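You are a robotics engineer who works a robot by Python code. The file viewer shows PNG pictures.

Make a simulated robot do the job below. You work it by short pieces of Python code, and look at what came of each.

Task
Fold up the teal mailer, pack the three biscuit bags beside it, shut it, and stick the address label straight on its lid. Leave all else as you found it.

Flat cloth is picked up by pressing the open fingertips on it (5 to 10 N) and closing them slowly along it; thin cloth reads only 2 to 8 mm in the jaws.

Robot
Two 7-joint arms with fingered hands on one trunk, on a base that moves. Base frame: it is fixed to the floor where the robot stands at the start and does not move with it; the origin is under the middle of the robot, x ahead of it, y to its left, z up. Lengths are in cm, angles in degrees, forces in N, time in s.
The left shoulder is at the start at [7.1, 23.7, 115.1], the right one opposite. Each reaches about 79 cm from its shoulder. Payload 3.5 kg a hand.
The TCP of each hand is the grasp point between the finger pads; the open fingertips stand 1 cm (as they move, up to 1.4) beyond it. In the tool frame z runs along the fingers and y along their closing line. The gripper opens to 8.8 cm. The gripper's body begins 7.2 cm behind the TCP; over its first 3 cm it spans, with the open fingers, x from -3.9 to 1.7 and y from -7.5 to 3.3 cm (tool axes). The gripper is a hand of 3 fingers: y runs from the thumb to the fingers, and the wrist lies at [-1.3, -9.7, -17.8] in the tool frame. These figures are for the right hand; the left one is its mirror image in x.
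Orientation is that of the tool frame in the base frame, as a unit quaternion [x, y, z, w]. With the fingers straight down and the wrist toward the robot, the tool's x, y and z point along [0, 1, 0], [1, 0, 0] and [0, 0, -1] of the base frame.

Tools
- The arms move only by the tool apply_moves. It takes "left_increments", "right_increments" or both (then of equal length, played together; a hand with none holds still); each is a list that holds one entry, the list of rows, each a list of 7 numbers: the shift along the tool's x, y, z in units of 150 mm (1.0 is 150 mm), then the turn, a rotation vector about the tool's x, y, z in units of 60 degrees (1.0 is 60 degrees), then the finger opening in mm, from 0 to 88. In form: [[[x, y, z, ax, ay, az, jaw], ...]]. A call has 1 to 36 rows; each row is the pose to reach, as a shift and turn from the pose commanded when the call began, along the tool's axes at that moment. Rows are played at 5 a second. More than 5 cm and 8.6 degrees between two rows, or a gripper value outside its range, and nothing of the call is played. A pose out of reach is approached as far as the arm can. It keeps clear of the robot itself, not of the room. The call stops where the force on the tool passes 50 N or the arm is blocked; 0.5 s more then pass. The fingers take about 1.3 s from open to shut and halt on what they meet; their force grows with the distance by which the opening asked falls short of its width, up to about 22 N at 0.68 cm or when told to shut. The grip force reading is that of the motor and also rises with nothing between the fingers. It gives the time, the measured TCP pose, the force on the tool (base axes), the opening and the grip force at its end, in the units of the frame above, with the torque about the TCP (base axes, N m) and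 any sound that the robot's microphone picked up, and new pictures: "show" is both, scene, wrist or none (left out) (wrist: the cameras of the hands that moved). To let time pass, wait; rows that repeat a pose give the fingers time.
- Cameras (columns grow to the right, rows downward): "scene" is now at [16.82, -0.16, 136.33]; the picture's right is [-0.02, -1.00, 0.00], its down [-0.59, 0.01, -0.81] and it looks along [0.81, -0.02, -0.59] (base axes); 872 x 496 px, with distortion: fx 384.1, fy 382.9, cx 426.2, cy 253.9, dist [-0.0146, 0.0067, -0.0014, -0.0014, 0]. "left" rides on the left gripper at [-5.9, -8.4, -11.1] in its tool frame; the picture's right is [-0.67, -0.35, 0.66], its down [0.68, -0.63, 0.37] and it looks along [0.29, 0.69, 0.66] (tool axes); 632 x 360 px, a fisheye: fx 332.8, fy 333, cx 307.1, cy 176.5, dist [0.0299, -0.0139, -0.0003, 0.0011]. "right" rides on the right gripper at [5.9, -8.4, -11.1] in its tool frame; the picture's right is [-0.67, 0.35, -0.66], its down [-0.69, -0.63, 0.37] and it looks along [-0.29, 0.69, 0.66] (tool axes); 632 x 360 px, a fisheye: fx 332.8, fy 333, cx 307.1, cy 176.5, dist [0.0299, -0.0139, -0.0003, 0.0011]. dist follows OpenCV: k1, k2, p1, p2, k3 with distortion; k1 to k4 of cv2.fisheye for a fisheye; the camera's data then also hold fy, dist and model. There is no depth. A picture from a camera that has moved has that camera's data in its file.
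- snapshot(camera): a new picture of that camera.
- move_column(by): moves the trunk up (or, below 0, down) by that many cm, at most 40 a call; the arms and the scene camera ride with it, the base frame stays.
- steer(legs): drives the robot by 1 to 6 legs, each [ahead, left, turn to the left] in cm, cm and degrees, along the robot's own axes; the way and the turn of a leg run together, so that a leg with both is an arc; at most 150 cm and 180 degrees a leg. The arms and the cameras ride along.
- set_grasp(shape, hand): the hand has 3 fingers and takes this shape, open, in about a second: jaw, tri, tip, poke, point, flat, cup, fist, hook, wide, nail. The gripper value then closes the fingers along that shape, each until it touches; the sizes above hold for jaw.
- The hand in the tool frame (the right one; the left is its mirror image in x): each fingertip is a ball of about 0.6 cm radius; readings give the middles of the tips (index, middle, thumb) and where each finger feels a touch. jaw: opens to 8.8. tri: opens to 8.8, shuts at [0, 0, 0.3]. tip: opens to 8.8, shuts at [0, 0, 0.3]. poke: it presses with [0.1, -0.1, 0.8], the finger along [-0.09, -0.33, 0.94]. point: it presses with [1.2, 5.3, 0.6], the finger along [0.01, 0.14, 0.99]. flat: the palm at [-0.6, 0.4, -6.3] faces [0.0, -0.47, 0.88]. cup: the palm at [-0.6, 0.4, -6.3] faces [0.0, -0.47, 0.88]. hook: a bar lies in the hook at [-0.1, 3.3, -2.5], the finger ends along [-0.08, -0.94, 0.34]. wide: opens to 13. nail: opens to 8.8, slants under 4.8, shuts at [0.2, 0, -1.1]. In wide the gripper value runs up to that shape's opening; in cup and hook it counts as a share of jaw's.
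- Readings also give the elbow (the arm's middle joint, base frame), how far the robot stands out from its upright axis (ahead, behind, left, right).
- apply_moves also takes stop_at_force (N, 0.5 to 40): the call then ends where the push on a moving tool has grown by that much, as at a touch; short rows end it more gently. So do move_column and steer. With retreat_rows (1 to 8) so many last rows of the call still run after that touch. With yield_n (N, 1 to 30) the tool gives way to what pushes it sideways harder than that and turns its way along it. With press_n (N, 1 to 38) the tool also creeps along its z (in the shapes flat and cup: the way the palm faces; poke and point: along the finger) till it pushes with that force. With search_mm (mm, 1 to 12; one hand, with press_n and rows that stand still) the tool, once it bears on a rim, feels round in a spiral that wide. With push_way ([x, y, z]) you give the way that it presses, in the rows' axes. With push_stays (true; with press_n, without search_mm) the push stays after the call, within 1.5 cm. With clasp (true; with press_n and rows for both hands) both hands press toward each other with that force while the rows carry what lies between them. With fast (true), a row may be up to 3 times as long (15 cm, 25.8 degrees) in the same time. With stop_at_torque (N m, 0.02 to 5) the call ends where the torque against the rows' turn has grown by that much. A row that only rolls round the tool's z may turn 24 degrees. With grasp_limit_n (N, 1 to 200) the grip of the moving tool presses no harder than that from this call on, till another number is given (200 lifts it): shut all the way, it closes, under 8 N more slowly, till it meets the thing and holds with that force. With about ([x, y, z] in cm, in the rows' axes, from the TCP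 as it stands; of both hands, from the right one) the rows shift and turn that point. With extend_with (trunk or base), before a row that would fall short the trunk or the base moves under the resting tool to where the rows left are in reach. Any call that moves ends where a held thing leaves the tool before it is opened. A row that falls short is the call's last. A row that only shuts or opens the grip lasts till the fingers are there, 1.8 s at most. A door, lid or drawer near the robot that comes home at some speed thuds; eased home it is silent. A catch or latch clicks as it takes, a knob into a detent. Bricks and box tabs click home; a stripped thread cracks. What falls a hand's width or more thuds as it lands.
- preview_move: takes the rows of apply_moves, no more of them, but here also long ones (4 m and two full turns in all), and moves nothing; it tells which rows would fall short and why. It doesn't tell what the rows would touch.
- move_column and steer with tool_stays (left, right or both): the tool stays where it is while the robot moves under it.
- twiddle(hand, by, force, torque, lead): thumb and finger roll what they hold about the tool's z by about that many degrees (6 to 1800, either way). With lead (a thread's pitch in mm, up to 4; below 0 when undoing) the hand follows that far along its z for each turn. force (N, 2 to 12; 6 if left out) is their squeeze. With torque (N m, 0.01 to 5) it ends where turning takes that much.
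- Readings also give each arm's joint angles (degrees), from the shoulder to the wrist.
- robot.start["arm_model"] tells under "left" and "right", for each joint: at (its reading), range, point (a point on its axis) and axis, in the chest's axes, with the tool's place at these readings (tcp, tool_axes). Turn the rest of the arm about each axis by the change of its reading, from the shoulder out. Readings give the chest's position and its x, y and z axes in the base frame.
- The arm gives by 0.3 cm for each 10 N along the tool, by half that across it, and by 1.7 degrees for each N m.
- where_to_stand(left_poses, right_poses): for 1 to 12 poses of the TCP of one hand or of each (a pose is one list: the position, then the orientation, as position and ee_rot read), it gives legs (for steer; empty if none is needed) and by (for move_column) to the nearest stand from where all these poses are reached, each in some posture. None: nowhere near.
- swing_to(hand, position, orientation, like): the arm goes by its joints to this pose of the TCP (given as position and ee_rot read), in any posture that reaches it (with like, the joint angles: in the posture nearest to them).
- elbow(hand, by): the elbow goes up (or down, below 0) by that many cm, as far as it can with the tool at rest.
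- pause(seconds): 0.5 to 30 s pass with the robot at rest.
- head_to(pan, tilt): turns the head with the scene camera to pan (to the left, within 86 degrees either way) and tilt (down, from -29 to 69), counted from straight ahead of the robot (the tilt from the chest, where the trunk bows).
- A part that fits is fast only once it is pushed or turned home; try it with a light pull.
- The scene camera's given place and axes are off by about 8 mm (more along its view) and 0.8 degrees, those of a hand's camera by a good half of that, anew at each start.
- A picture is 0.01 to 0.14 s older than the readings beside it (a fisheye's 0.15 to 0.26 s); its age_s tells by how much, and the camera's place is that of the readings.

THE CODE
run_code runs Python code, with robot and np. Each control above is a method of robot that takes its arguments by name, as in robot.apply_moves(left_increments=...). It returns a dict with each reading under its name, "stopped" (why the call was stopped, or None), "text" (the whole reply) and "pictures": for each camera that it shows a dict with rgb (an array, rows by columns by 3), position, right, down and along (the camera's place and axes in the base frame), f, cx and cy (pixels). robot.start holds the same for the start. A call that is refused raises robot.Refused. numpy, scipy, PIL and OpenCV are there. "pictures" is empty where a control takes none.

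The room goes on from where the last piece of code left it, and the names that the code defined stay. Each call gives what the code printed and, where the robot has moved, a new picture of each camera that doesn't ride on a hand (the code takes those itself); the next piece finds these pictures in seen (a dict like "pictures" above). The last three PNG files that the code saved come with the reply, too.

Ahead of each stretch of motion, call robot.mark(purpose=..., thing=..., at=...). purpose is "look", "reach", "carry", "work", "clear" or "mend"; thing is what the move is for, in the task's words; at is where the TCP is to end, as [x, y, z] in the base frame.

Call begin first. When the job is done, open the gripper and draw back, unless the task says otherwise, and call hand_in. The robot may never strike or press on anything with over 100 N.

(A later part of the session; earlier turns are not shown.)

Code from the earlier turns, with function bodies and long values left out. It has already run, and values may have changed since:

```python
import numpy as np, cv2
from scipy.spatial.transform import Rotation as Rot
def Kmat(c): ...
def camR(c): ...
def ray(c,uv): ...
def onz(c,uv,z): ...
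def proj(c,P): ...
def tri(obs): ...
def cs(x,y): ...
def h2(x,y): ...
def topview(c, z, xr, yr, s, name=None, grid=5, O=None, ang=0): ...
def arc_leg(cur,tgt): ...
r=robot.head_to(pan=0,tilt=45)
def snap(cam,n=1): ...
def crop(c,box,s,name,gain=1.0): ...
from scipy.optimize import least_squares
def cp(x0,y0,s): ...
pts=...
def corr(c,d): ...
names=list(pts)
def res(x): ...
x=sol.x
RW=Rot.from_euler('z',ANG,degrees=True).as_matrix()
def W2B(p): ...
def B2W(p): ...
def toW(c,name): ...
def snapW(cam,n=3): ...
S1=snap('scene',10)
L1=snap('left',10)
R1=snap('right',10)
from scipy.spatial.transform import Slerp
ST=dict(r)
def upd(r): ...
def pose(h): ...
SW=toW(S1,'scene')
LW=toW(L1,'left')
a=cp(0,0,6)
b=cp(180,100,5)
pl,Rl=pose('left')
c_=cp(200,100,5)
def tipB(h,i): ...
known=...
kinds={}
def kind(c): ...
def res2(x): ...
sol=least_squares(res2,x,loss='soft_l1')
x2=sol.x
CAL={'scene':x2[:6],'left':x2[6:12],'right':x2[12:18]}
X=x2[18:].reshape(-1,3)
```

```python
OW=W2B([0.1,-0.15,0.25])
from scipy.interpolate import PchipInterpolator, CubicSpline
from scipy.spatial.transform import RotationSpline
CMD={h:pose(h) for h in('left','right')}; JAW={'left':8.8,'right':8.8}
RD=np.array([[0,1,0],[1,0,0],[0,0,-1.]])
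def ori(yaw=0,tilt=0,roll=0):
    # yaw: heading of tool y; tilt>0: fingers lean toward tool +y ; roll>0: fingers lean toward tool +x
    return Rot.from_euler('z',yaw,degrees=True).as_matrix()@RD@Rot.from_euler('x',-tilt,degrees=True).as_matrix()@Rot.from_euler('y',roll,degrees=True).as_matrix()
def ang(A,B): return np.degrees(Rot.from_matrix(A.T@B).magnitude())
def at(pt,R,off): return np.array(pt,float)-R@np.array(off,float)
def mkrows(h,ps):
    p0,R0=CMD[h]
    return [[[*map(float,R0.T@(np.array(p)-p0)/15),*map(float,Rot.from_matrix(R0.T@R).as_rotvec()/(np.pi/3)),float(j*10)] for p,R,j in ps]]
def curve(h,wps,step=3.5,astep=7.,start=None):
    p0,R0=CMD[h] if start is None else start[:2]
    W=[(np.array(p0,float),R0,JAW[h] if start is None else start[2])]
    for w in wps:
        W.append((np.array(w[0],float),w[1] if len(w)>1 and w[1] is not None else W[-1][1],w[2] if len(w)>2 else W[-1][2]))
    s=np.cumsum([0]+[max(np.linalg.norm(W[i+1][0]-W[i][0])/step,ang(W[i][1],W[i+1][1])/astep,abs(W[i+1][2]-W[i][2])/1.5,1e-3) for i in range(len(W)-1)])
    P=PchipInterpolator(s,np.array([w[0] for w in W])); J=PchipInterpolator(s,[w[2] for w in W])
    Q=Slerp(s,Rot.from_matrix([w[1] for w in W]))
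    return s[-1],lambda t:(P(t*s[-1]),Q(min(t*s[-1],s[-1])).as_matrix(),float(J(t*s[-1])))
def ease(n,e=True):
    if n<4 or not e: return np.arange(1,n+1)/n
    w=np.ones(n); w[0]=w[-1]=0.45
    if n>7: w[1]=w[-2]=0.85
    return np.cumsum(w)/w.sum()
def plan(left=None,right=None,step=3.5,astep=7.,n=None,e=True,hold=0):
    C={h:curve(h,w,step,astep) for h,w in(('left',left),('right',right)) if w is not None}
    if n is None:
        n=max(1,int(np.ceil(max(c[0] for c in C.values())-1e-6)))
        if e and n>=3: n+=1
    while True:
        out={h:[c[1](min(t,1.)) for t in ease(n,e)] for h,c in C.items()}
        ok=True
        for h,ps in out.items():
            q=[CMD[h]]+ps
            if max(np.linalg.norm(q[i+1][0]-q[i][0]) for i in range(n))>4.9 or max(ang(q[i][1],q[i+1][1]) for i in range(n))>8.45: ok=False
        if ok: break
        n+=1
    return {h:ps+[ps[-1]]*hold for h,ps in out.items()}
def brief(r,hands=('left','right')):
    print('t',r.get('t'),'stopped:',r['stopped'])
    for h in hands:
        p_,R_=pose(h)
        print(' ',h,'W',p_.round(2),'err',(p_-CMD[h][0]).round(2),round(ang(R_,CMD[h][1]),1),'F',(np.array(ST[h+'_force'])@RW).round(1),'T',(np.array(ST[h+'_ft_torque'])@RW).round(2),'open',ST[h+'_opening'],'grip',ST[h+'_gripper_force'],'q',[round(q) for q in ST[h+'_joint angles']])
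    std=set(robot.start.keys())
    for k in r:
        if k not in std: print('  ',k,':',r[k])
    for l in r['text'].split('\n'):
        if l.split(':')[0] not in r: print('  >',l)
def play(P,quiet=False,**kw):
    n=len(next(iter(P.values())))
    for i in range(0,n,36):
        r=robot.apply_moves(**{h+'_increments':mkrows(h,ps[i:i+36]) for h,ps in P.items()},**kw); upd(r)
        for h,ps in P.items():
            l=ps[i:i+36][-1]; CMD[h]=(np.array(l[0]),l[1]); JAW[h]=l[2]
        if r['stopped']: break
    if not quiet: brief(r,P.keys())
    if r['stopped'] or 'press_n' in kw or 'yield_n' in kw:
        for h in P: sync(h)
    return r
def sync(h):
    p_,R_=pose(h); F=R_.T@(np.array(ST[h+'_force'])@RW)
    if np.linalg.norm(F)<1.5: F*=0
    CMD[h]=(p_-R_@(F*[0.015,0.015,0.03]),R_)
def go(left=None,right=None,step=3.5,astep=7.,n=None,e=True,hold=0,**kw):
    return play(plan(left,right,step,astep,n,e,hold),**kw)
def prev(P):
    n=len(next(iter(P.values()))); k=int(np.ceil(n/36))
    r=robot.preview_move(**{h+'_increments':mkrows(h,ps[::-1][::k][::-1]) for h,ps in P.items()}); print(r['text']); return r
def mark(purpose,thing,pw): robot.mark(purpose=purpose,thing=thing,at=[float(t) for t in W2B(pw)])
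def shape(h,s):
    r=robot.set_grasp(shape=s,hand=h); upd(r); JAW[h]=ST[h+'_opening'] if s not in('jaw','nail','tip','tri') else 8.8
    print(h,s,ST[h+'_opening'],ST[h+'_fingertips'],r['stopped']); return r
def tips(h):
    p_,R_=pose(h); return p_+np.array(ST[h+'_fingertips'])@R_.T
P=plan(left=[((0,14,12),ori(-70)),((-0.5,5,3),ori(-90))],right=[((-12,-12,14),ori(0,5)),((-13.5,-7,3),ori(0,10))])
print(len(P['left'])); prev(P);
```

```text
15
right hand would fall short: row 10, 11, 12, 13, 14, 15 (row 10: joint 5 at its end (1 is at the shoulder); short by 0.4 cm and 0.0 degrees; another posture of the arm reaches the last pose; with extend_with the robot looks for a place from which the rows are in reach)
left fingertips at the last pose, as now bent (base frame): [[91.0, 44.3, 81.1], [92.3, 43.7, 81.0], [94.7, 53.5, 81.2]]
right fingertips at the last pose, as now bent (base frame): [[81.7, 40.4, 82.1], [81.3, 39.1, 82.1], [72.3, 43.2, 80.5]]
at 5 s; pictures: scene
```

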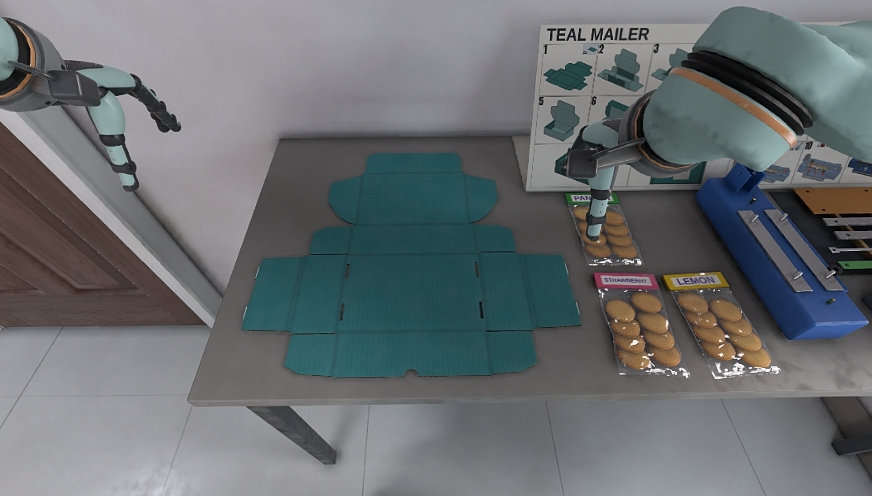

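```python
AM=robot.start['arm_model']
def rodr(ax,a):
    x,y,z=ax; K=np.array([[0,-z,y],[z,0,-x],[-y,x,0]]); return np.eye(3)+np.sin(a)*K+(1-np.cos(a))*K@K
AMn={h:dict(at=np.array(m['at']),pt=np.array(m['point']),ax=np.array(m['axis'])/np.linalg.norm(m['axis'],axis=1)[:,None],tcp=np.array(m['tcp']),R=np.array(m['tool_axes']).T,rg=np.array(m['range'])) for h,m in AM.items()}
def chest():
    return B2W(ST['chest position']),RW.T@np.array(ST['chest axes']).T
def fk(h,q,ch=None):
    m=AMn[h]; c,C=ch or chest(); R=C.copy(); t=c.copy(); P=[];A=[]
    for i in range(7):
        P.append(R@m['pt'][i]+t);A.append(R@m['ax'][i])
        Ri=rodr(m['ax'][i],np.radians(q[i]-m['at'][i])); t=t+R@(m['pt'][i]-Ri@m['pt'][i]); R=R@Ri
    return R@m['tcp']+t,R@m['R'],np.array(P),np.array(A)
def ik(h,p,R,q0,ch=None,it=60,marg=2,null=0.0):
    m=AMn[h]; q=np.array(q0,float); mid=m['rg'].mean(1); half=(m['rg'][:,1]-m['rg'][:,0])/2
    for k in range(it):
        t,Rt,P,A=fk(h,q,ch)
        e=np.r_[p-t,20*Rot.from_matrix(R@Rt.T).as_rotvec()]
        if np.linalg.norm(e)<0.02 and (null==0 or k>15): break
        J=np.r_[np.cross(A,t-P).T,20*A.T]
        Ji=J.T@np.linalg.inv(J@J.T+1.0*np.eye(6))
        dq=np.degrees(Ji@e)
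        if null and k<it-10:
            g=-((q-mid)/half)**5*null; dq+=(np.eye(7)-np.linalg.pinv(J)@J)@g
        dq*=min(1,20/np.abs(dq).max())
        q=np.clip(q+dq,m['rg'][:,0]+marg,m['rg'][:,1]-marg)
    return q,np.linalg.norm(e)
for h in('left','right'):
    t,Rt,P_,A_=fk(h,ST[h+'_joint angles']); print(t.round(2),pose(h)[0].round(2),ang(Rt,pose(h)[1]),P_.round(0).tolist())
rng=np.random.default_rng(0)
def sols(h,p,R,N=30,ch=None):
    m=AMn[h]; out=[]
    for i in range(N):
        q,e=ik(h,np.array(p,float),R,rng.uniform(m['rg'][:,0],m['rg'][:,1]),ch,it=100,null=10)
        if e<0.1 and all(np.abs(q-o).max()>35 for o in out): out.append(q)
    return out
for nm,h,p_,R_ in [('front','right',(-13.5,-7,3),ori(0,10)),('side','right',(0,-26,1),ori(90,10)),('back','right',(22,-15,1),ori(70,10)),('hold','left',(0,5,1),ori(-90)),('lside','left',(0,26,1),ori(-90,10))]:
    print(nm)
    for q in sols(h,p_,R_): print('  ',q.round(0),'elbow',fk(h,q)[2][3].round(0))
```

```text
[-0.56 27.07 29.8 ] [-0.24 27.17 29.6 ] 0.17982946266337063 [[-45.0, 15.0, 36.0], [-43.0, 22.0, 37.0], [-39.0, 30.0, 37.0], [-29.0, 49.0, 39.0], [-21.0, 43.0, 42.0], [-10.0, 28.0, 48.0], [-7.0, 28.0, 43.0]]
[ -5.05 -19.57  26.34] [ -4.66 -19.48  26.05] 0.1441595080413139 [[-45.0, -19.0, 36.0], [-43.0, -25.0, 38.0], [-38.0, -33.0, 40.0], [-24.0, -48.0, 46.0], [-20.0, -39.0, 46.0], [-15.0, -21.0, 44.0], [-11.0, -21.0, 40.0]]
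front
   [  78.   33. -103.  129.   58. -122.  164.] elbow [-15. -33.  29.]
   [   6.    5.  -43.  128.    3. -104.   70.] elbow [-44. -26.   6.]
   [  30.   25.  -61.  129.  123.  123. -154.] elbow [-32. -35.  10.]
side
   [  90.   56. -128.   73. -156.  -56. -109.] elbow [-18. -43.  38.]
   [  38.   16.   18.   72.  108. -138.  -34.] elbow [-27. -33.  13.]
   [ 75.  62. -98.  73. -37.  58.  60.] elbow [-21. -46.  33.]
   [ 55.  59. -63.  73. 148. -70. -70.] elbow [-24. -47.  27.]
   [  36.   32.   -5.   72. -138.  113.   62.] elbow [-27. -39.  15.]
   [ 82.  -7. 111.  73.  74. 148. -24.] elbow [-16. -18.  26.]
   [ 42.   6.  34.  72. 150. 157.  17.] elbow [-25. -28.  13.]
back
hold
   [  45.   24.  -28.   81. -140.   95.   97.] elbow [-23.  30.  15.]
   [ 73.  45. -83.  82. 124. -49. -41.] elbow [-16.  35.  30.]
   [ 102.   37. -130.   81.   -3.   28.   71.] elbow [-13.  28.  40.]
   [ 108.   29. -144.   81. -135.  -33. -116.] elbow [-13.  23.  42.]
   [  40.   -0.    3.   80.   82. -125.  -26.] elbow [-26.  19.  12.]
   [ 74.  45. -83.  82. -81.  48. 113.] elbow [-16.  35.  30.]
   [ 45. -18.  29.  81. 137. 139.  38.] elbow [-27.  11.  14.]
   [ 50.  32. -41.  81. 102. -83. -28.] elbow [-21.  32.  18.]
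lside
   [ 44.  57. -43.  70. -86.  83.  67.] elbow [-26.  43.  24.]
   [  37.   21.   19.   69.  113. -139.  -36.] elbow [-26.  31.  13.]
   [  36.   45.  -17.   69.  127. -102.  -53.] elbow [-27.  40.  18.]
   [ 82.   0. 115.  70.  69. 148. -29.] elbow [-15.  17.  27.]
   [ 71.  65. -94.  70. -40.  64.  55.] elbow [-22.  43.  33.]
   [  87.   61. -124.   70. -159.  -61. -108.] elbow [-19.  40.  37.]
at 5 s; pictures: none, as the robot has not moved
```

```python
def track(h,ps,q0=None,null=6,pr=True):
    q=np.array(ST[h+'_joint angles'] if q0 is None else q0,float); out=[]
    for p_,R_,*j in ps:
        q,e=ik(h,np.array(p_),R_,q,it=30,null=null/10); out.append((q.copy(),e))
    if pr: print(h,'maxerr',round(max(o[1] for o in out),2),'qend',q.round(0),'min',np.min([o[0] for o in out],0).round(0),'max',np.max([o[0] for o in out],0).round(0),'elbow',fk(h,q)[2][3].round(0))
    return q
for yaw in (0,-20,-35):
    P=plan(right=[((0,-10,12),ori(50)),((1.5,-5,3),ori(80,-1))],left=[((-10,13,14),ori(yaw*.7,10)),((-13,6,3),ori(yaw,20))])
    print(yaw,len(P['left'])); prev(P); track('left',P['left']); track('right',P['right'])
```

```text
0 13
left hand would fall short: row 7, 8 (row 7: joint 4 at its end (1 is at the shoulder); short by 0.5 cm and 0.0 degrees; another posture of the arm reaches the last pose; with extend_with the robot looks for a place from which the rows are in reach)
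left fingertips at the last pose, as now bent (base frame): [[85.9, 51.8, 82.8], [86.4, 53.1, 82.8], [77.2, 55.3, 79.5]]
right fingertips at the last pose, as now bent (base frame): [[93.7, 43.0, 81.2], [95.0, 42.4, 81.1], [89.3, 34.1, 81.5]]
left maxerr 2.58 qend [  38.   37.  -75.  132.   21. -122.  127.] min [  38.   37.  -75.  121.   21. -127.   83.] max [ 61.  83. -31. 142. 101. -98. 127.] elbow [-28.  36.  15.]
right maxerr 20.87 qend [  78.   37.  -82.   77.  -90.   48. -170.] min [  78.   37. -108.   77. -139.   23. -170.] max [ 100.   75.  -78.  130.  -90.   88. -125.] elbow [-15. -35.  30.]
-20 13
left hand would fall short: row 8, 9, 10 (row 8: the arm would meet the robot's body; short by 2.0 cm and 2.0 degrees; another posture of the arm reaches the last pose; with extend_with the robot looks for a place from which the rows are in reach)
left fingertips at the last pose, as now bent (base frame): [[84.9, 50.4, 82.8], [85.9, 51.5, 82.7], [78.0, 56.7, 79.5]]
right fingertips at the last pose, as now bent (base frame): [[93.7, 43.0, 81.2], [95.0, 42.4, 81.1], [89.3, 34.1, 81.5]]
left maxerr 2.7 qend [ 26.  45. -63. 135.   9. -84.  91.] min [  26.   45.  -63.  121.    9. -102.   82.] max [ 61.  83. -31. 142. 101. -84.  99.] elbow [-33.  40.  15.]
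right maxerr 20.87 qend [  78.   37.  -82.   77.  -90.   48. -170.] min [  78.   37. -108.   77. -139.   23. -170.] max [ 100.   75.  -78.  130.  -90.   88. -125.] elbow [-15. -35.  30.]
-35 13
every row is in reach
left fingertips at the last pose, as now bent (base frame): [[83.9, 49.7, 82.8], [85.2, 50.4, 82.7], [78.9, 57.6, 79.5]]
right fingertips at the last pose, as now bent (base frame): [[93.7, 43.0, 81.2], [95.0, 42.4, 81.1], [89.3, 34.1, 81.5]]
left maxerr 1.64 qend [ 21.  49. -52. 134.  16. -62.  64.] min [ 21.  49. -52. 121.  16. -98.  64.] max [ 60.  83. -30. 142. 101. -62.  85.] elbow [-36.  42.  15.]
right maxerr 20.87 qend [  78.   37.  -82.   77.  -90.   48. -170.] min [  78.   37. -108.   77. -139.   23. -170.] max [ 100.   75.  -78.  130.  -90.   88. -125.] elbow [-15. -35.  30.]
at 5 s; pictures: scene
```

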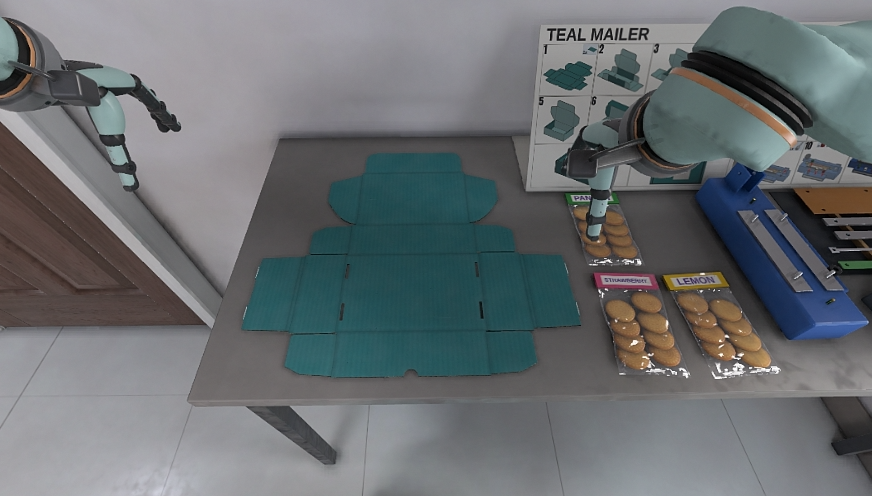

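```python
P=plan(right=[((0,-10,12),ori(50)),((1.5,-5,2.5),ori(80,-1))],left=[((-5,15,12),ori(0,6),6.0),((-12.5,6,3),ori(0,12),4.4)])
rr=prev(P)
if 'every row' in rr['text']:
    mark('reach','teal mailer',(-12.5,6,3))
    shape('left','nail')
    r=play(P)
    print(ST['left_fingertips'],tips('left'),tips('right'))
    LW=snapW('left',6); RWc=snapW('right',3); SW=snapW('scene',6)
    crop(LW,(180,100,480,360),4,'a.png',1.3); crop(SW,(250,200,550,450),4,'b.png',1.3); crop(RWc,(0,0,632,360),2,'c.png',1.4)
```

```text
every row is in reach
left fingertips at the last pose, as now bent (base frame): [[86.5, 51.6, 82.1], [87.1, 52.8, 82.1], [77.5, 55.2, 80.2]]
right fingertips at the last pose, as now bent (base frame): [[93.7, 43.0, 80.7], [95.0, 42.4, 80.6], [89.3, 34.1, 81.0]]
left nail 8.8 [[0.0, 4.91, 0.2], [0.79, -0.33, -3.5], [0.04, -5.07, 0.12]] None
t 11.3 stopped: None
  left W [-12.54   6.02   2.98] err [-0.04  0.02 -0.02] 0.2 F [-0.2 -1.1  1. ] T [-0.02  0.    0.02] open 4.35 grip 0.1 q [38, 37, -69, 133, 34, -123, 124]
  right W [ 1.51 -5.2   2.77] err [ 0.01 -0.2   0.27] 0.5 F [ 0.3 -0.3 -0.2] T [0.02 0.02 0.  ] open 8.76 grip 0.1 q [112, 25, -142, 82, -134, -24, -108]
   left joints allow a turn about the tool's z of : [200.0, -60.0]
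   right joints allow a turn about the tool's z of : [200.0, -70.0]
[[-0.06, 2.77, -1.14], [0.69, -0.24, -3.94], [-0.04, -2.8, -1.09]] [[-10.07153793   5.95214385   4.67403484]
 [-13.59912152   6.70375235   6.7844468 ]
 [-15.50780071   5.98641848   3.46008583]] [[  1.89456861  -0.30999423   2.47676645]
 [  3.31177704  -0.45227332   2.31999614]
 [  0.61916507 -10.20959205   2.73889011]]
at 11 s; pictures: scene, a.png, b.png, c.png
```

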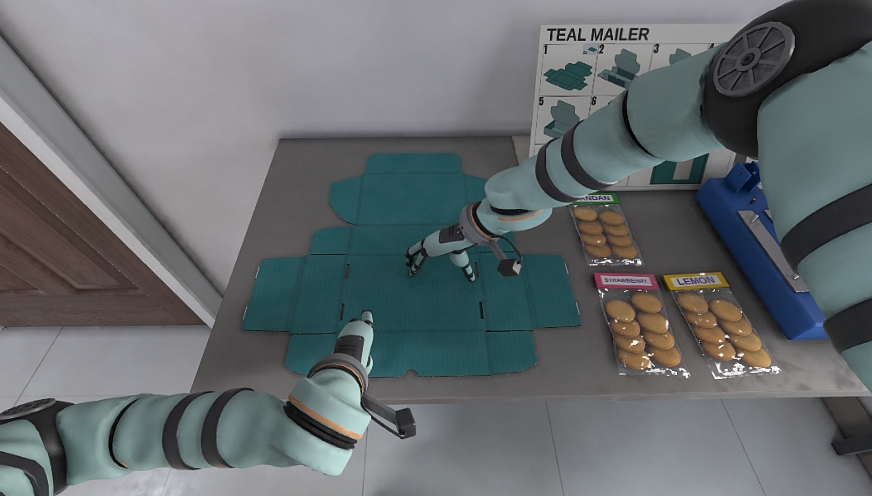

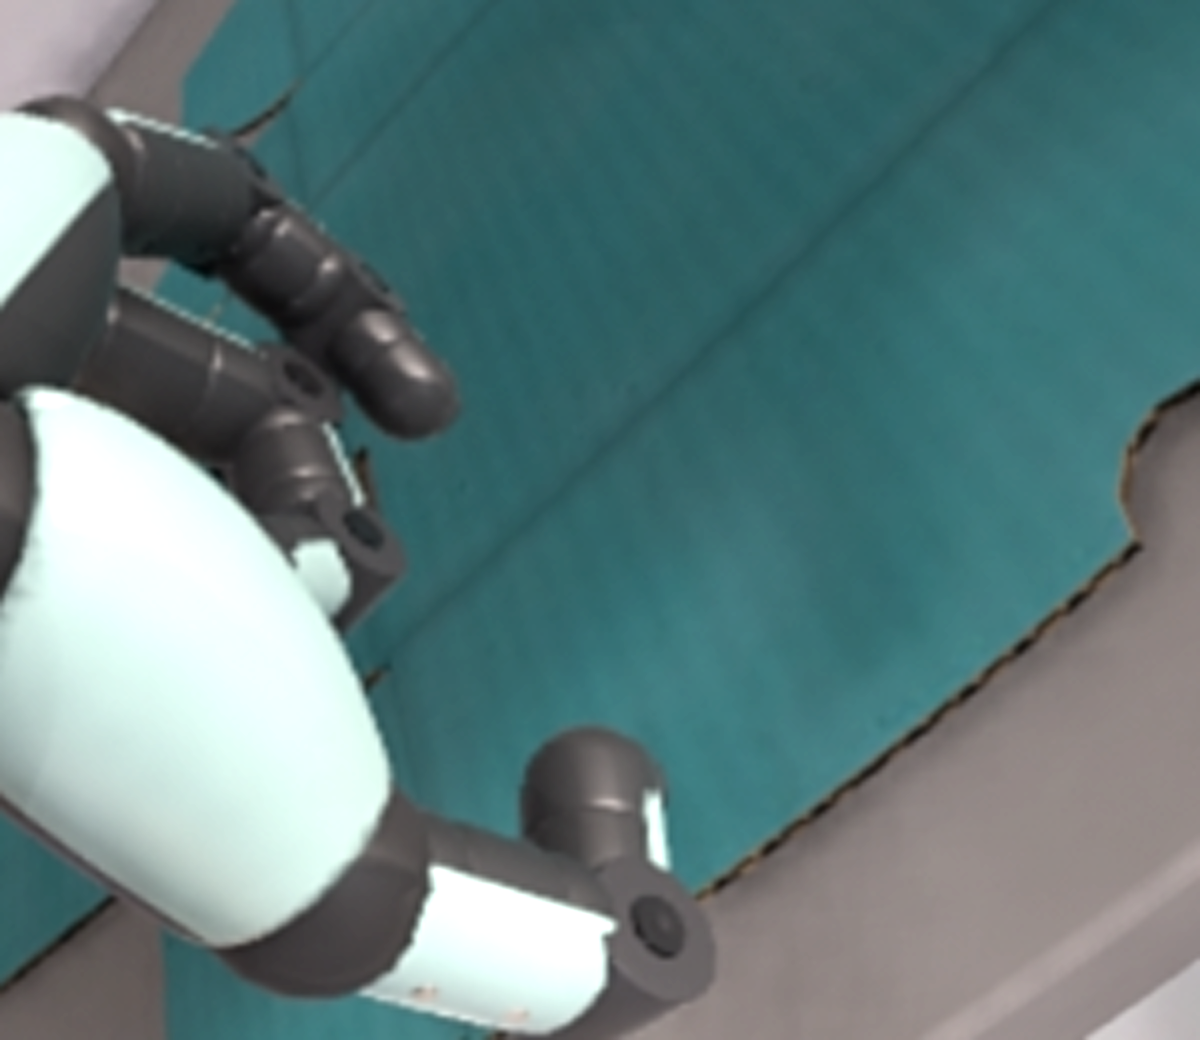

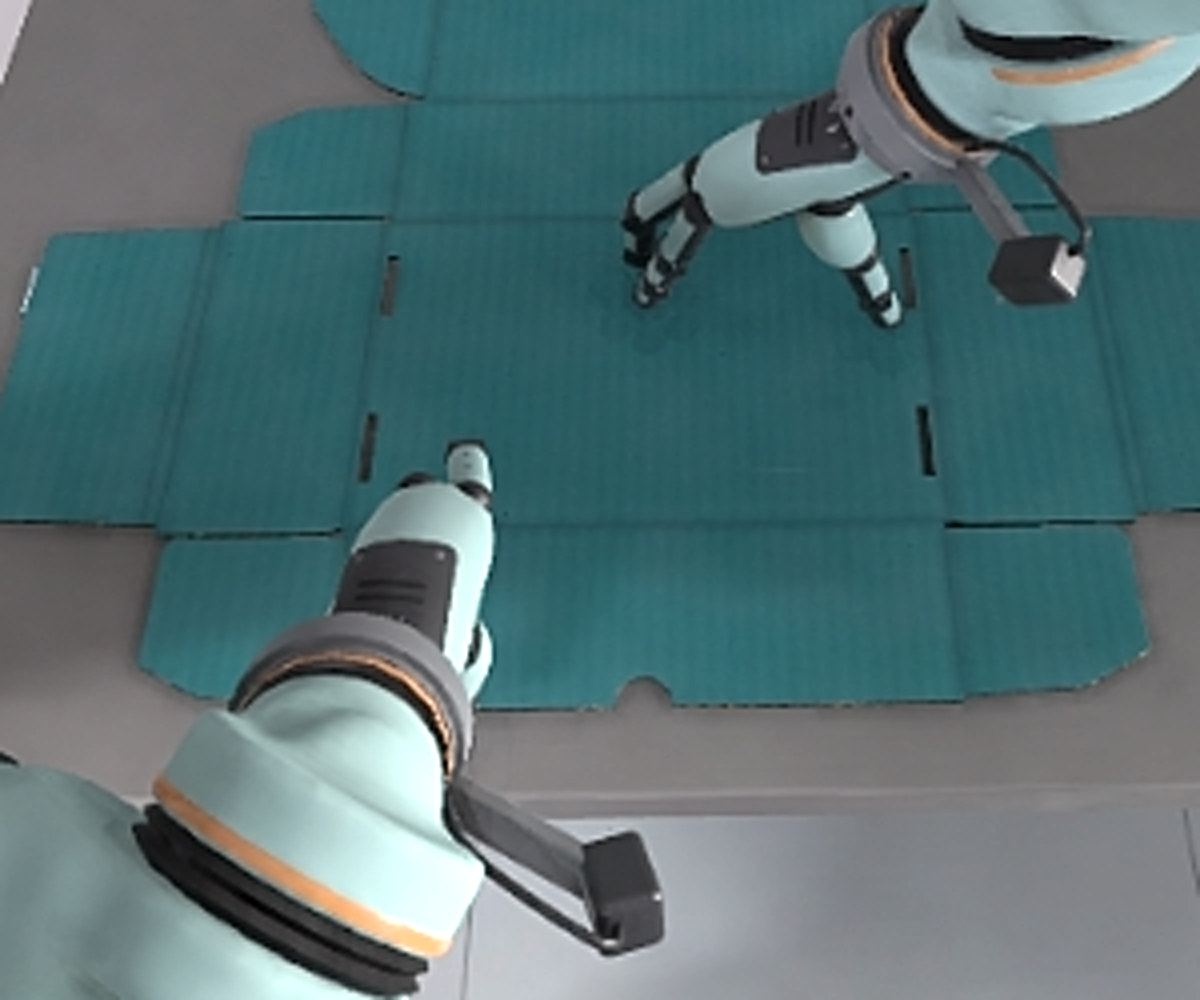

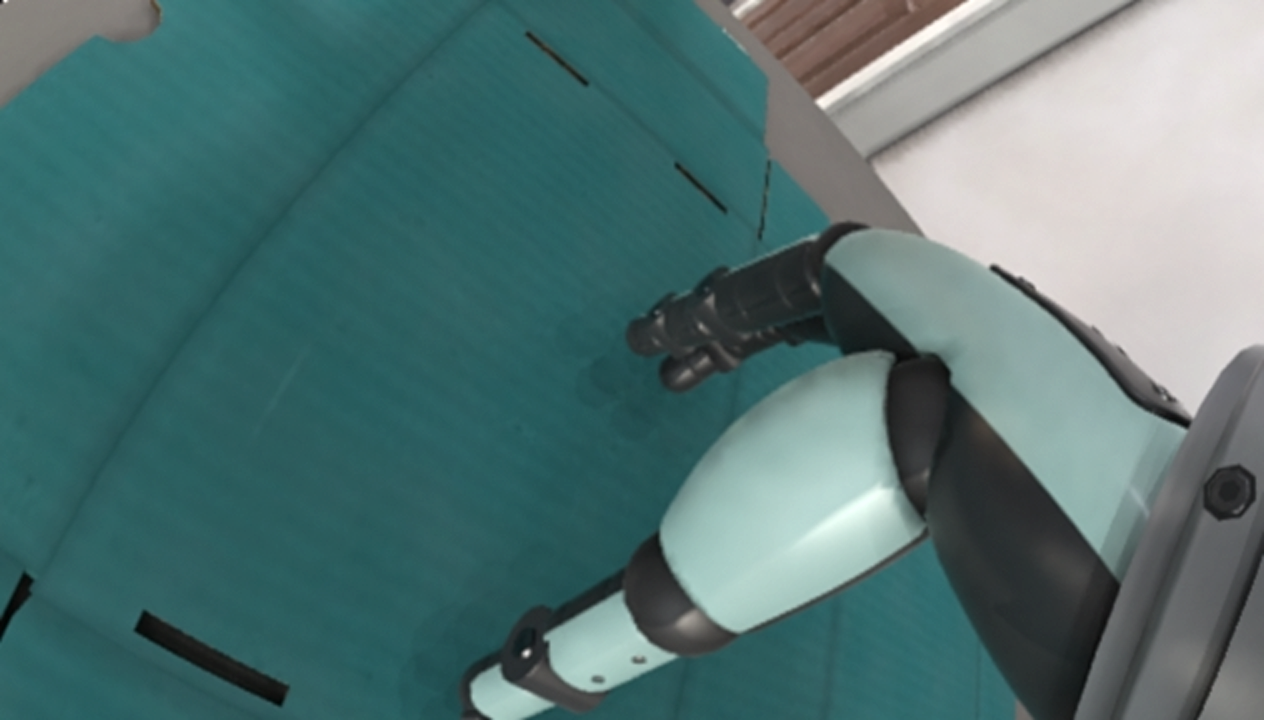

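```python
def intool(h,c,uv,x):
    p_,R_=pose(h); o=(c['position']-p_)@R_; d=ray(c,uv)[0]@R_; return o+d*(x-o[0])/d[0]
b=cp(180,100,4)
for n,uv,x_ in [('tip',(595,797),0),('IPdisc',(655,925),-0.7),('nail',(665,780),0),('MCP',(330,900),0),('itip',(408,388),0),('iDIP',(345,310),0),('iPIP',(240,210),0)]:
    print(n,intool('left',LW,b(*uv),x_).round(2))
print(onz(LW,[b(720,880),b(1135,540),b(900,745)],0.25).round(2)); print(onz(LW,[b(500,548),b(950,95)],0.25).round(2))
crop(LW,(290,265,370,360),12,'a.png',1.5)
```

```text
tip [ 0.   -2.59 -1.3 ]
IPdisc [-0.7  -4.42 -2.48]
nail [ 0.   -2.23  0.12]
MCP [ 0.   -3.9  -5.13]
itip [-0.    3.2  -1.27]
iDIP [ 0.    4.33 -1.89]
iPIP [ 0.    5.54 -3.24]
[[-14.77   7.09   0.25]
 [-14.72   0.94   0.25]
 [-14.78   4.34   0.25]]
[[-7.45  8.7   0.25]
 [-7.26 -1.11  0.25]]
at 11 s; pictures: a.png
```

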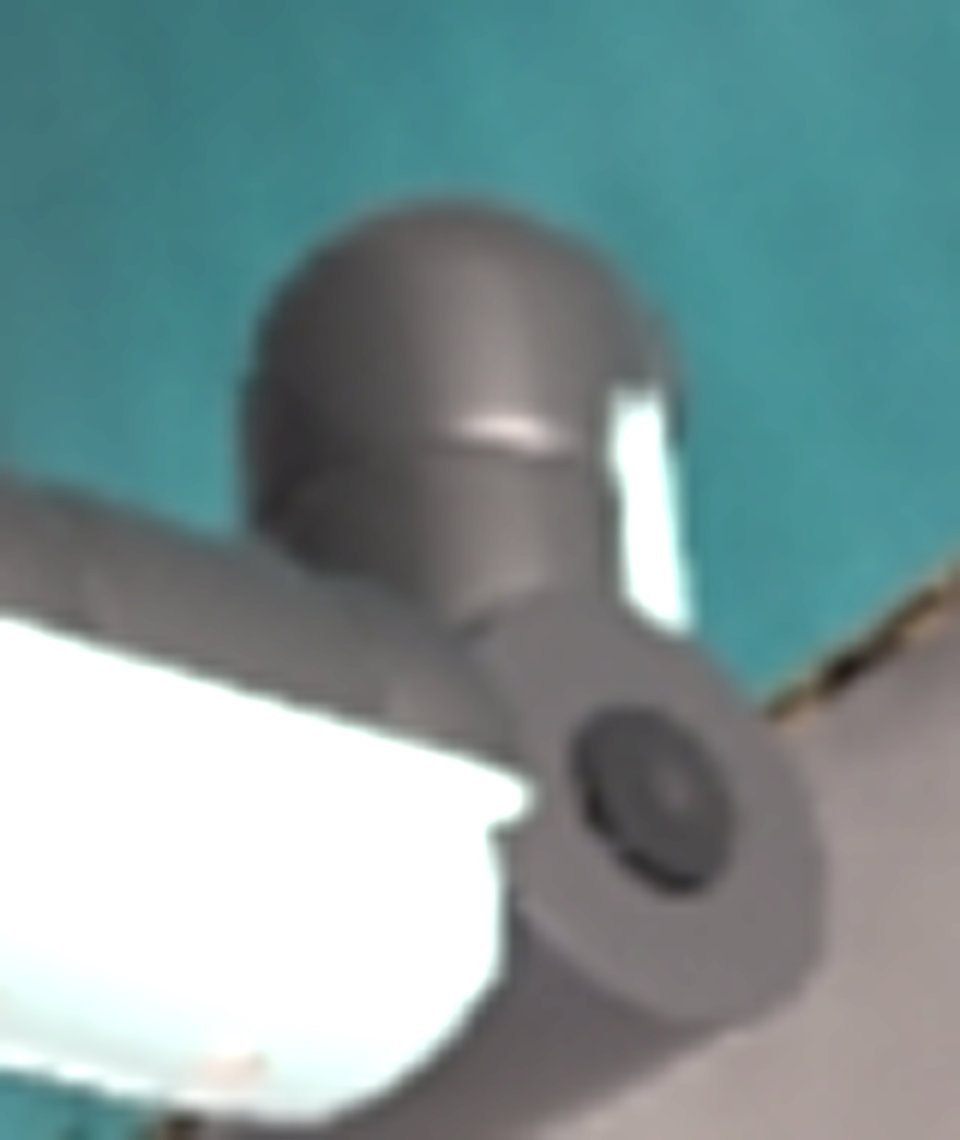

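```python
def toolvec(h,w): return [float(t) for t in CMD[h][1].T@np.array(w,float)]
def fW(h): return np.array(ST[h+'_force'])@RW
mark('work','teal mailer',(1.5,-5,1))
r=go(right=[((1.5,-5,0.3),ori(80,1.5))],step=1.2,e=False,stop_at_force=3)
print(tips('right').round(2))
r=play({'right':[(*CMD['right'],8.8)]*4},press_n=11,push_stays=True)
print(tips('right').round(2))
THN=np.array([-0.04,-2.8,-1.09])
Rn=ori(0,12)
mark('reach','teal mailer',at((-15.9,6,0.6),Rn,THN))
r=go(left=[(at((-15.9,6,1.5),Rn,THN),Rn),],step=1.5,e=False)
r=go(left=[(at((-15.9,6,0.0),Rn,THN),Rn),],step=0.25,e=False,stop_at_force=1.5)
print(tips('left').round(2),ST['left_fingertips'])
LW=snapW('left',4); crop(LW,(180,100,480,360),4,'a.png',1.3)
```

```text
t 12.9 stopped: stopped in row 2 (right hand): the force on the tool changed by as much as was asked; the commanded pose now lies on the row's line, as far along as the tool got
  right W [ 1.34 -5.15  0.87] err [-0.16 -0.15  0.57] 0.3 F [0.1 0.3 0.6] T [-0.04 -0.   -0.01] open 8.78 grip 0.0 q [107, 26, -139, 80, -134, -23, -112]
   right_touch : [None, None, [0.01, -5.02, 0.69]]
   right joints allow a turn about the tool's z of : [200.0, -70.0]
   stopped in row 2 (right hand) : the force on the tool changed by as much as was asked; the commanded pose now lies on the row's line, as far along as the tool got
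[[  1.7   -0.26   0.78]
 [  3.12  -0.39   0.63]
 [  0.47 -10.16   0.63]]
t 14.1 stopped: None
  right W [ 1.5  -5.07  0.81] err [ 0.16  0.08 -0.06] 0.6 F [-1.4 -1.3 11.1] T [ 0.23 -0.09  0.08] open 8.73 grip 0.1 q [107, 26, -138, 79, -134, -23, -113]
   left_mean force : [0.01, 0.05, -0.1]
   right_mean force : [-1.23, -0.21, 8.69]
   right_still pressing with : 11
   right_touch : [None, [-0.73, 5.22, 0.94], [0.02, -5.06, 0.59]]
   right joints allow a turn about the tool's z of : [190.0, -70.0]
[[  1.87  -0.18   0.76]
 [  3.29  -0.31   0.62]
 [  0.59 -10.02   0.6 ]]
t 15.0 stopped: None
  left W [-12.88   6.02   1.08] err [ 0.05 -0.02  0.06] 0.3 F [ 0.3 -0.4  0.5] T [-0.   -0.02  0.01] open 4.35 grip 0.1 q [37, 37, -72, 130, 29, -119, 124]
   right_still pressing with : 11
   right_touch : [None, [-0.83, 5.17, 0.96], [0.03, -5.13, 0.64]]
   left joints allow a turn about the tool's z of : [200.0, -60.0]
t 16.8 stopped: stopped in row 6 (left hand): the force on the tool changed by as much as was asked; the commanded pose now lies on the row's line, as far along as the tool got
  left W [-12.87   6.03  -0.08] err [ 0.06 -0.01  0.4 ] 0.2 F [0.6 0.1 1.5] T [-0.03  0.04  0.02] open 4.43 grip 0.1 q [37, 37, -73, 128, 27, -116, 124]
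   left_touch : [None, None, [0.37, -3.17, -0.41]]
   right_still pressing with : 11
   right_touch : [None, [-0.79, 5.26, 0.92], [0.05, -5.05, 0.66]]
   left joints allow a turn about the tool's z of : [210.0, -60.0]
   stopped in row 6 (left hand) : the force on the tool changed by as much as was asked; the commanded pose now lies on the row's line, as far along as the tool got
[[-10.4    5.96   1.61]
 [-13.93   6.71   3.73]
 [-15.95   5.97   0.4 ]] [[-0.06, 2.77, -1.14], [0.69, -0.24, -3.94], [-0.07, -2.91, -1.11]]
at 17 s; pictures: scene, a.png
```

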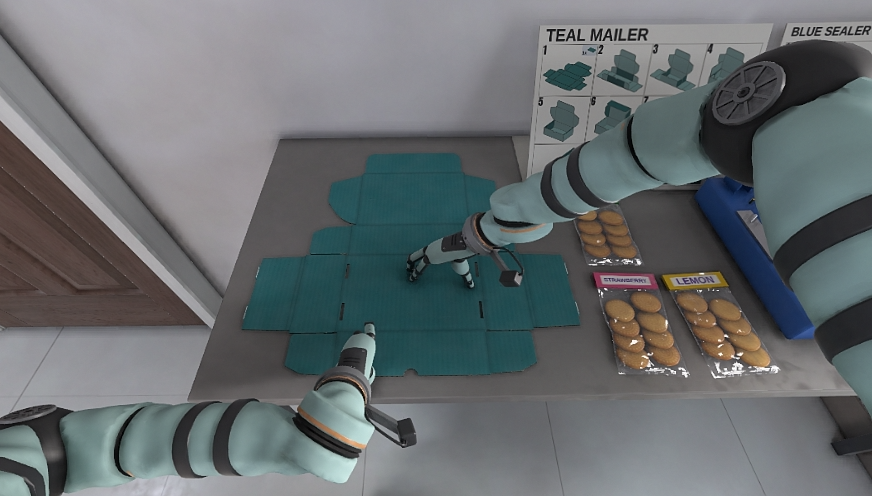

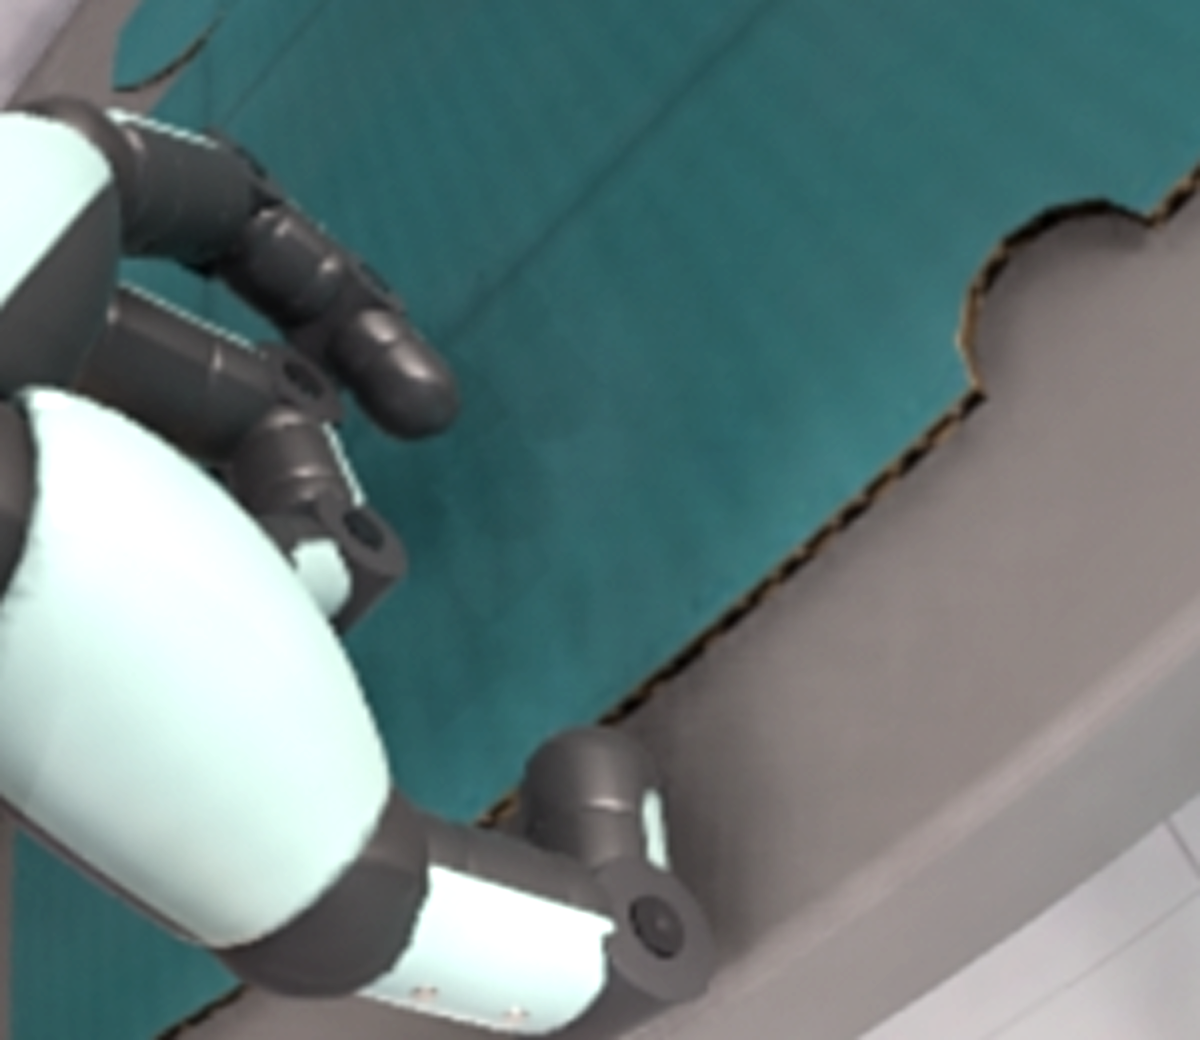

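```python
def shiftW(d):
    global OW
    d=np.array(d,float); OW=W2B(d)
    for h in CMD: CMD[h]=(CMD[h][0]-d,CMD[h][1])
shiftW([0,0,-0.3])
mark('work','teal mailer',at((-14.4,6,0.7),Rn,THN))
print(CMD['left'][0],pose('left')[0])
p0=CMD['left'][0].copy()
r=go(left=[(p0+[1.3,0,-0.03],Rn)],step=0.2,e=False,stop_at_force=3.5)
print(tips('left').round(2),ST['left_fingertips'])
LW=snapW('left',4); crop(LW,(180,100,480,360),4,'a.png',1.3)
```

```text
[-12.87867765   6.03214467   0.1778016 ] [-12.87386272   6.03360548   0.22      ]
t 18.7 stopped: stopped in row 7 (left hand): the force on the tool changed by as much as was asked; the commanded pose now lies on the row's line, as far along as the tool got
  left W [-12.2    6.13   0.31] err [-0.62  0.1   0.16] 0.2 F [-1.9  0.6 -0.1] T [ 0.01  0.   -0.01] open 4.43 grip 0.2 q [38, 38, -72, 128, 27, -115, 123]
   left_touch : [None, None, [0.18, -2.43, -0.47]]
   right_still pressing with : 11
   right_touch : [None, [-0.83, 5.29, 0.91], [0.08, -4.96, 0.61]]
   left joints allow a turn about the tool's z of : [210.0, -60.0]
   stopped in row 7 (left hand) : the force on the tool changed by as much as was asked; the commanded pose now lies on the row's line, as far along as the tool got
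[[ -9.73   6.06   2.  ]
 [-13.26   6.81   4.11]
 [-15.28   6.07   0.79]] [[-0.06, 2.77, -1.14], [0.69, -0.24, -3.94], [-0.07, -2.91, -1.11]]
at 19 s; pictures: scene, a.png
```

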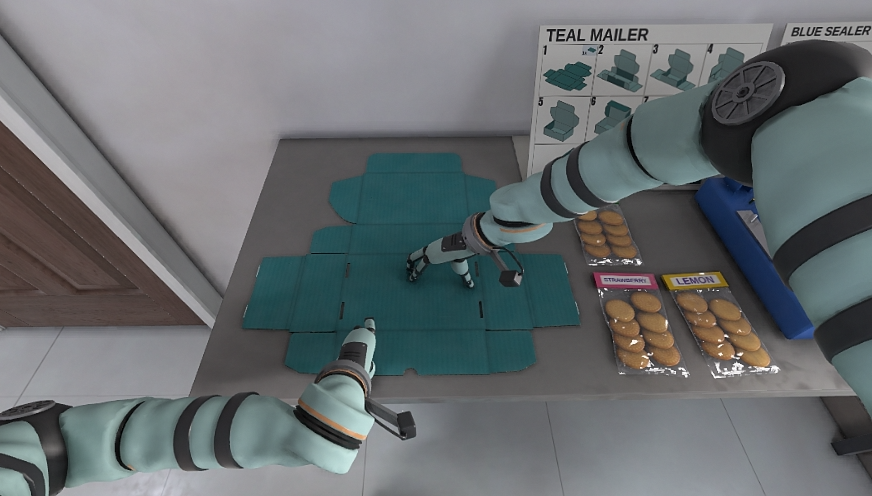

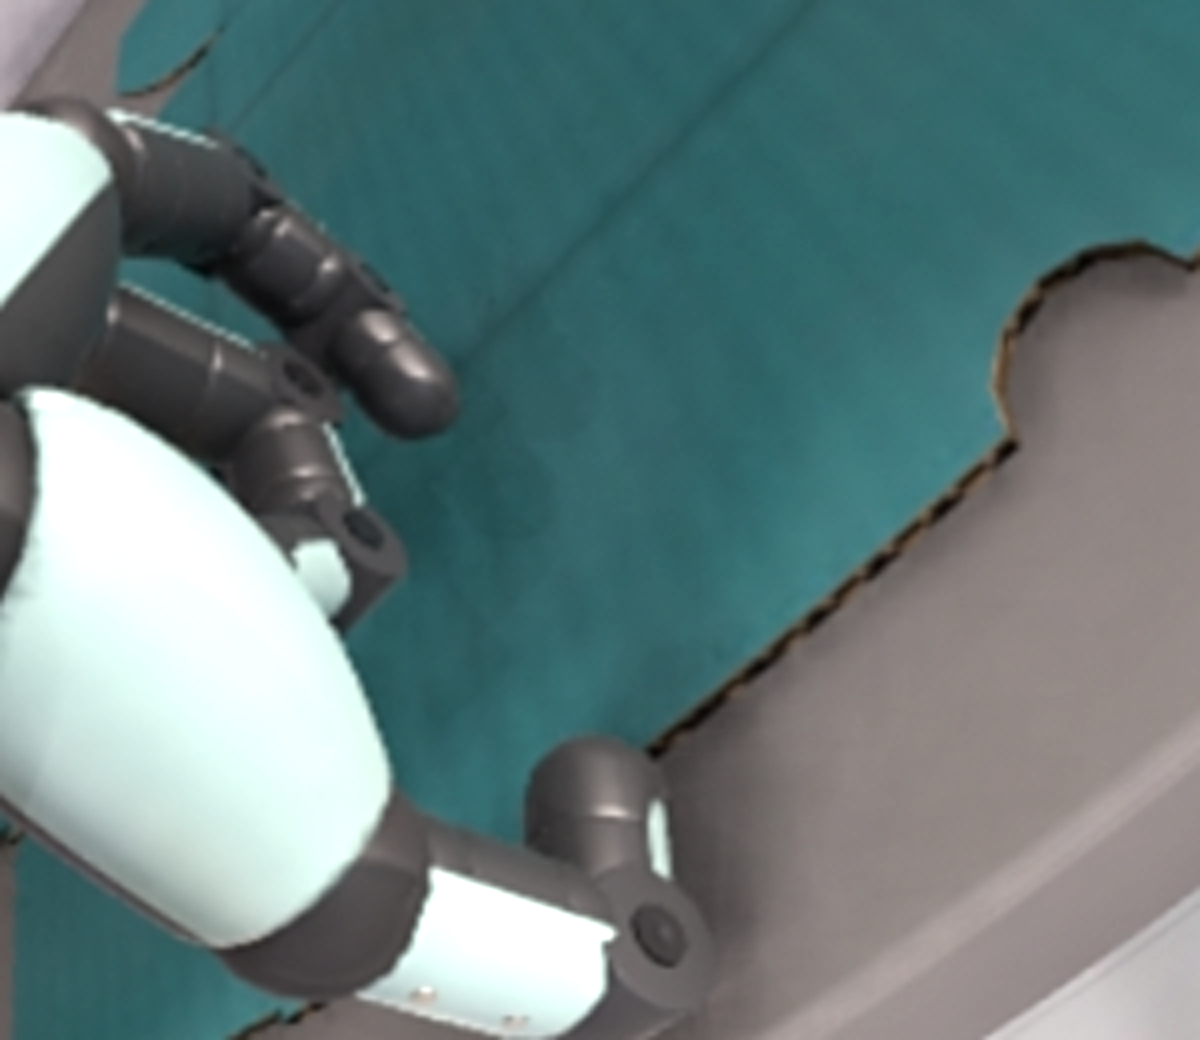

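```python
mark('mend','teal mailer',CMD['left'][0]+[0,0,0.7])
r=go(left=[(CMD['left'][0]+[0,0,0.7],Rn,5.8)],n=3,e=False)
print(tips('left').round(2),ST['left_fingertips'])
LW=snapW('left',4); crop(LW,(180,100,480,360),4,'a.png',1.3)
```

```text
t 19.6 stopped: None
  left W [-12.12   6.24   1.02] err [0.05 0.12 0.01] 0.4 F [ 0.9 -0.1  2.6] T [-0.05  0.11 -0.01] open 5.78 grip 0.1 q [38, 38, -71, 129, 28, -115, 123]
   left_touch : [None, None, [0.4, -3.3, 0.22]]
   right_still pressing with : 11
   right_touch : [None, [-0.81, 5.32, 1.03], [-0.01, -4.93, 0.56]]
   left joints allow a turn about the tool's z of : [210.0, -60.0]
[[ -8.85   6.28   2.25]
 [-13.17   6.96   4.82]
 [-15.53   6.28   0.93]] [[0.03, 3.45, -0.52], [0.69, -0.24, -3.94], [0.04, -3.35, -0.62]]
at 20 s; pictures: scene, a.png
```

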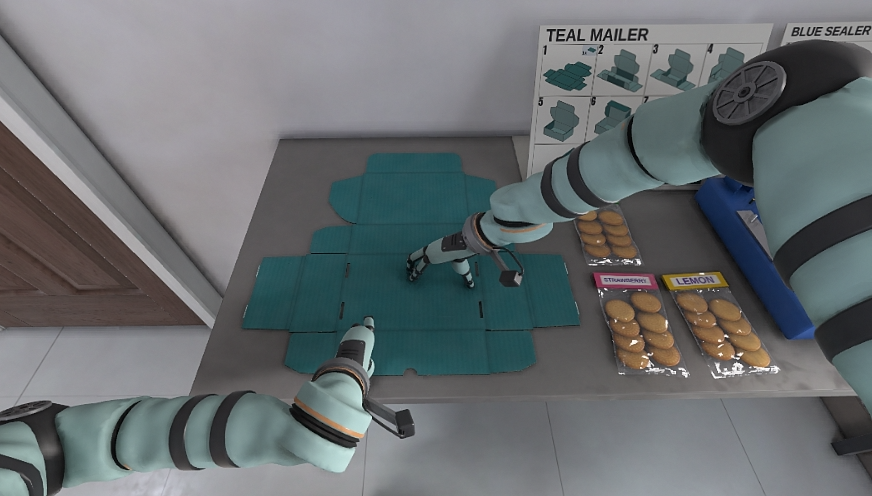

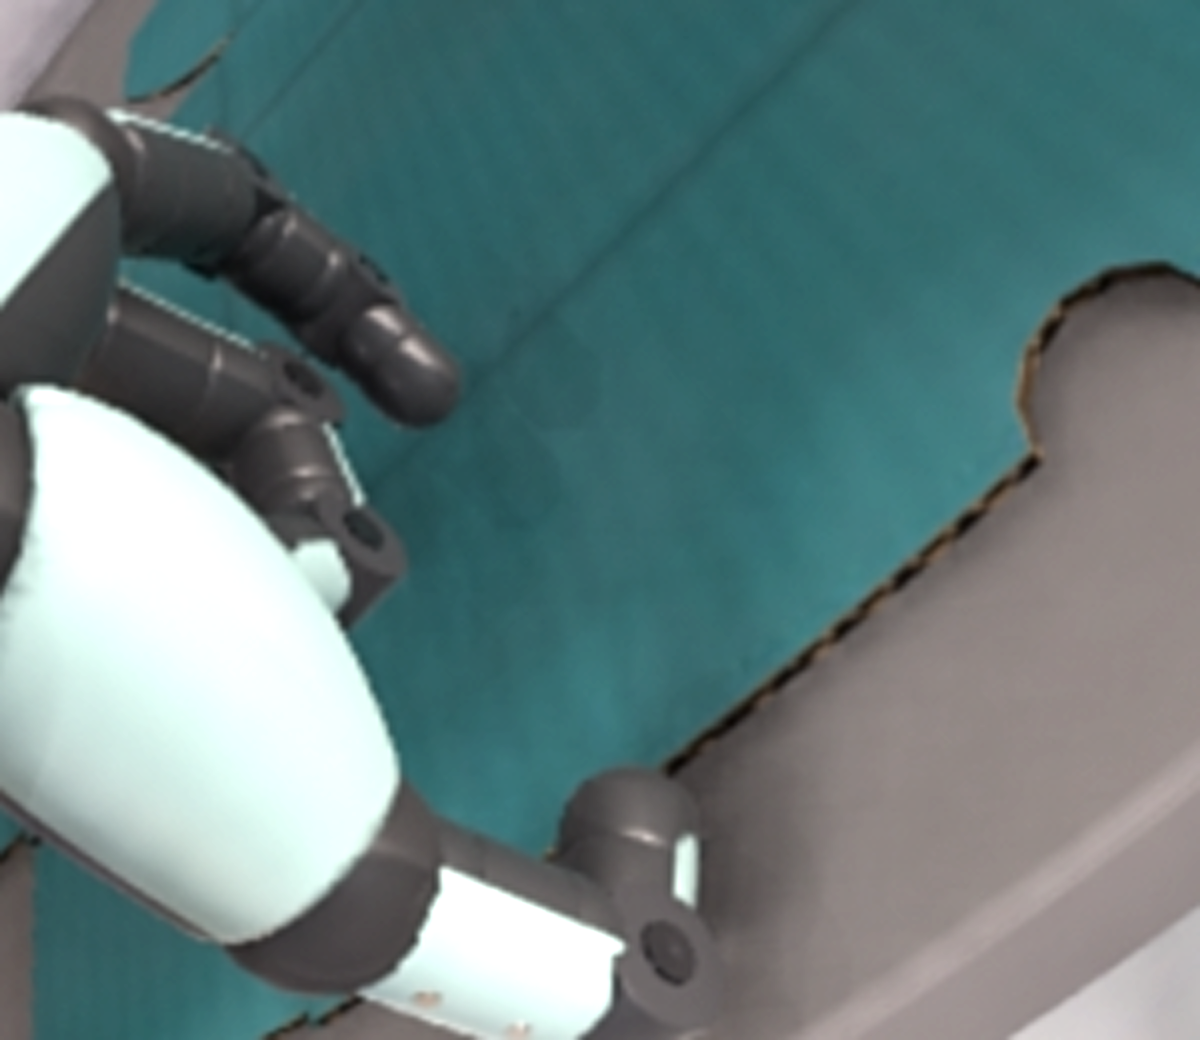

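```python
for n,uv,x_ in [('tip',(630,836),0),('IPdisc',(668,950),-0.7)]:
    print(n,intool('left',LW,b(*uv),x_).round(2))
print(onz(LW,[b(700,748),b(1040,460),b(850,632)],0.15).round(2))
mark('work','teal mailer',CMD['left'][0]+[1,0,0])
p0=CMD['left'][0].copy()
r=go(left=[(p0+[1.3,0,0.02],Rn)],step=0.2,e=False,stop_at_force=4)
print(tips('left').round(2),ST['left_fingertips'])
LW=snapW('left',4); crop(LW,(180,100,480,360),4,'a.png',1.3)
```

```text
tip [ 0.   -2.94 -0.7 ]
IPdisc [-0.7  -4.61 -2.15]
[[-14.1    5.69   0.15]
 [-14.12   1.11   0.15]
 [-14.17   3.64   0.15]]
t 21.4 stopped: stopped in row 7 (left hand): the force on the tool changed by as much as was asked; the commanded pose now lies on the row's line, as far along as the tool got
  left W [-11.34   6.15   0.97] err [-0.47  0.03 -0.06] 0.2 F [-1.5 -0.1  2.6] T [-0.    0.1   0.01] open 5.81 grip 0.1 q [38, 38, -70, 128, 29, -114, 122]
   left_touch : [None, None, [0.08, -3.4, -0.01]]
   right_still pressing with : 11
   right_touch : [None, [-0.75, 5.29, 0.96], [0.0, -5.05, 0.58]]
   left joints allow a turn about the tool's z of : [210.0, -60.0]
   stopped in row 7 (left hand) : the force on the tool changed by as much as was asked; the commanded pose now lies on the row's line, as far along as the tool got
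[[ -8.07   6.19   2.19]
 [-12.39   6.86   4.77]
 [-15.03   6.15   0.86]] [[0.03, 3.45, -0.52], [0.69, -0.24, -3.94], [0.0, -3.63, -0.66]]
at 21 s; pictures: scene, a.png
```

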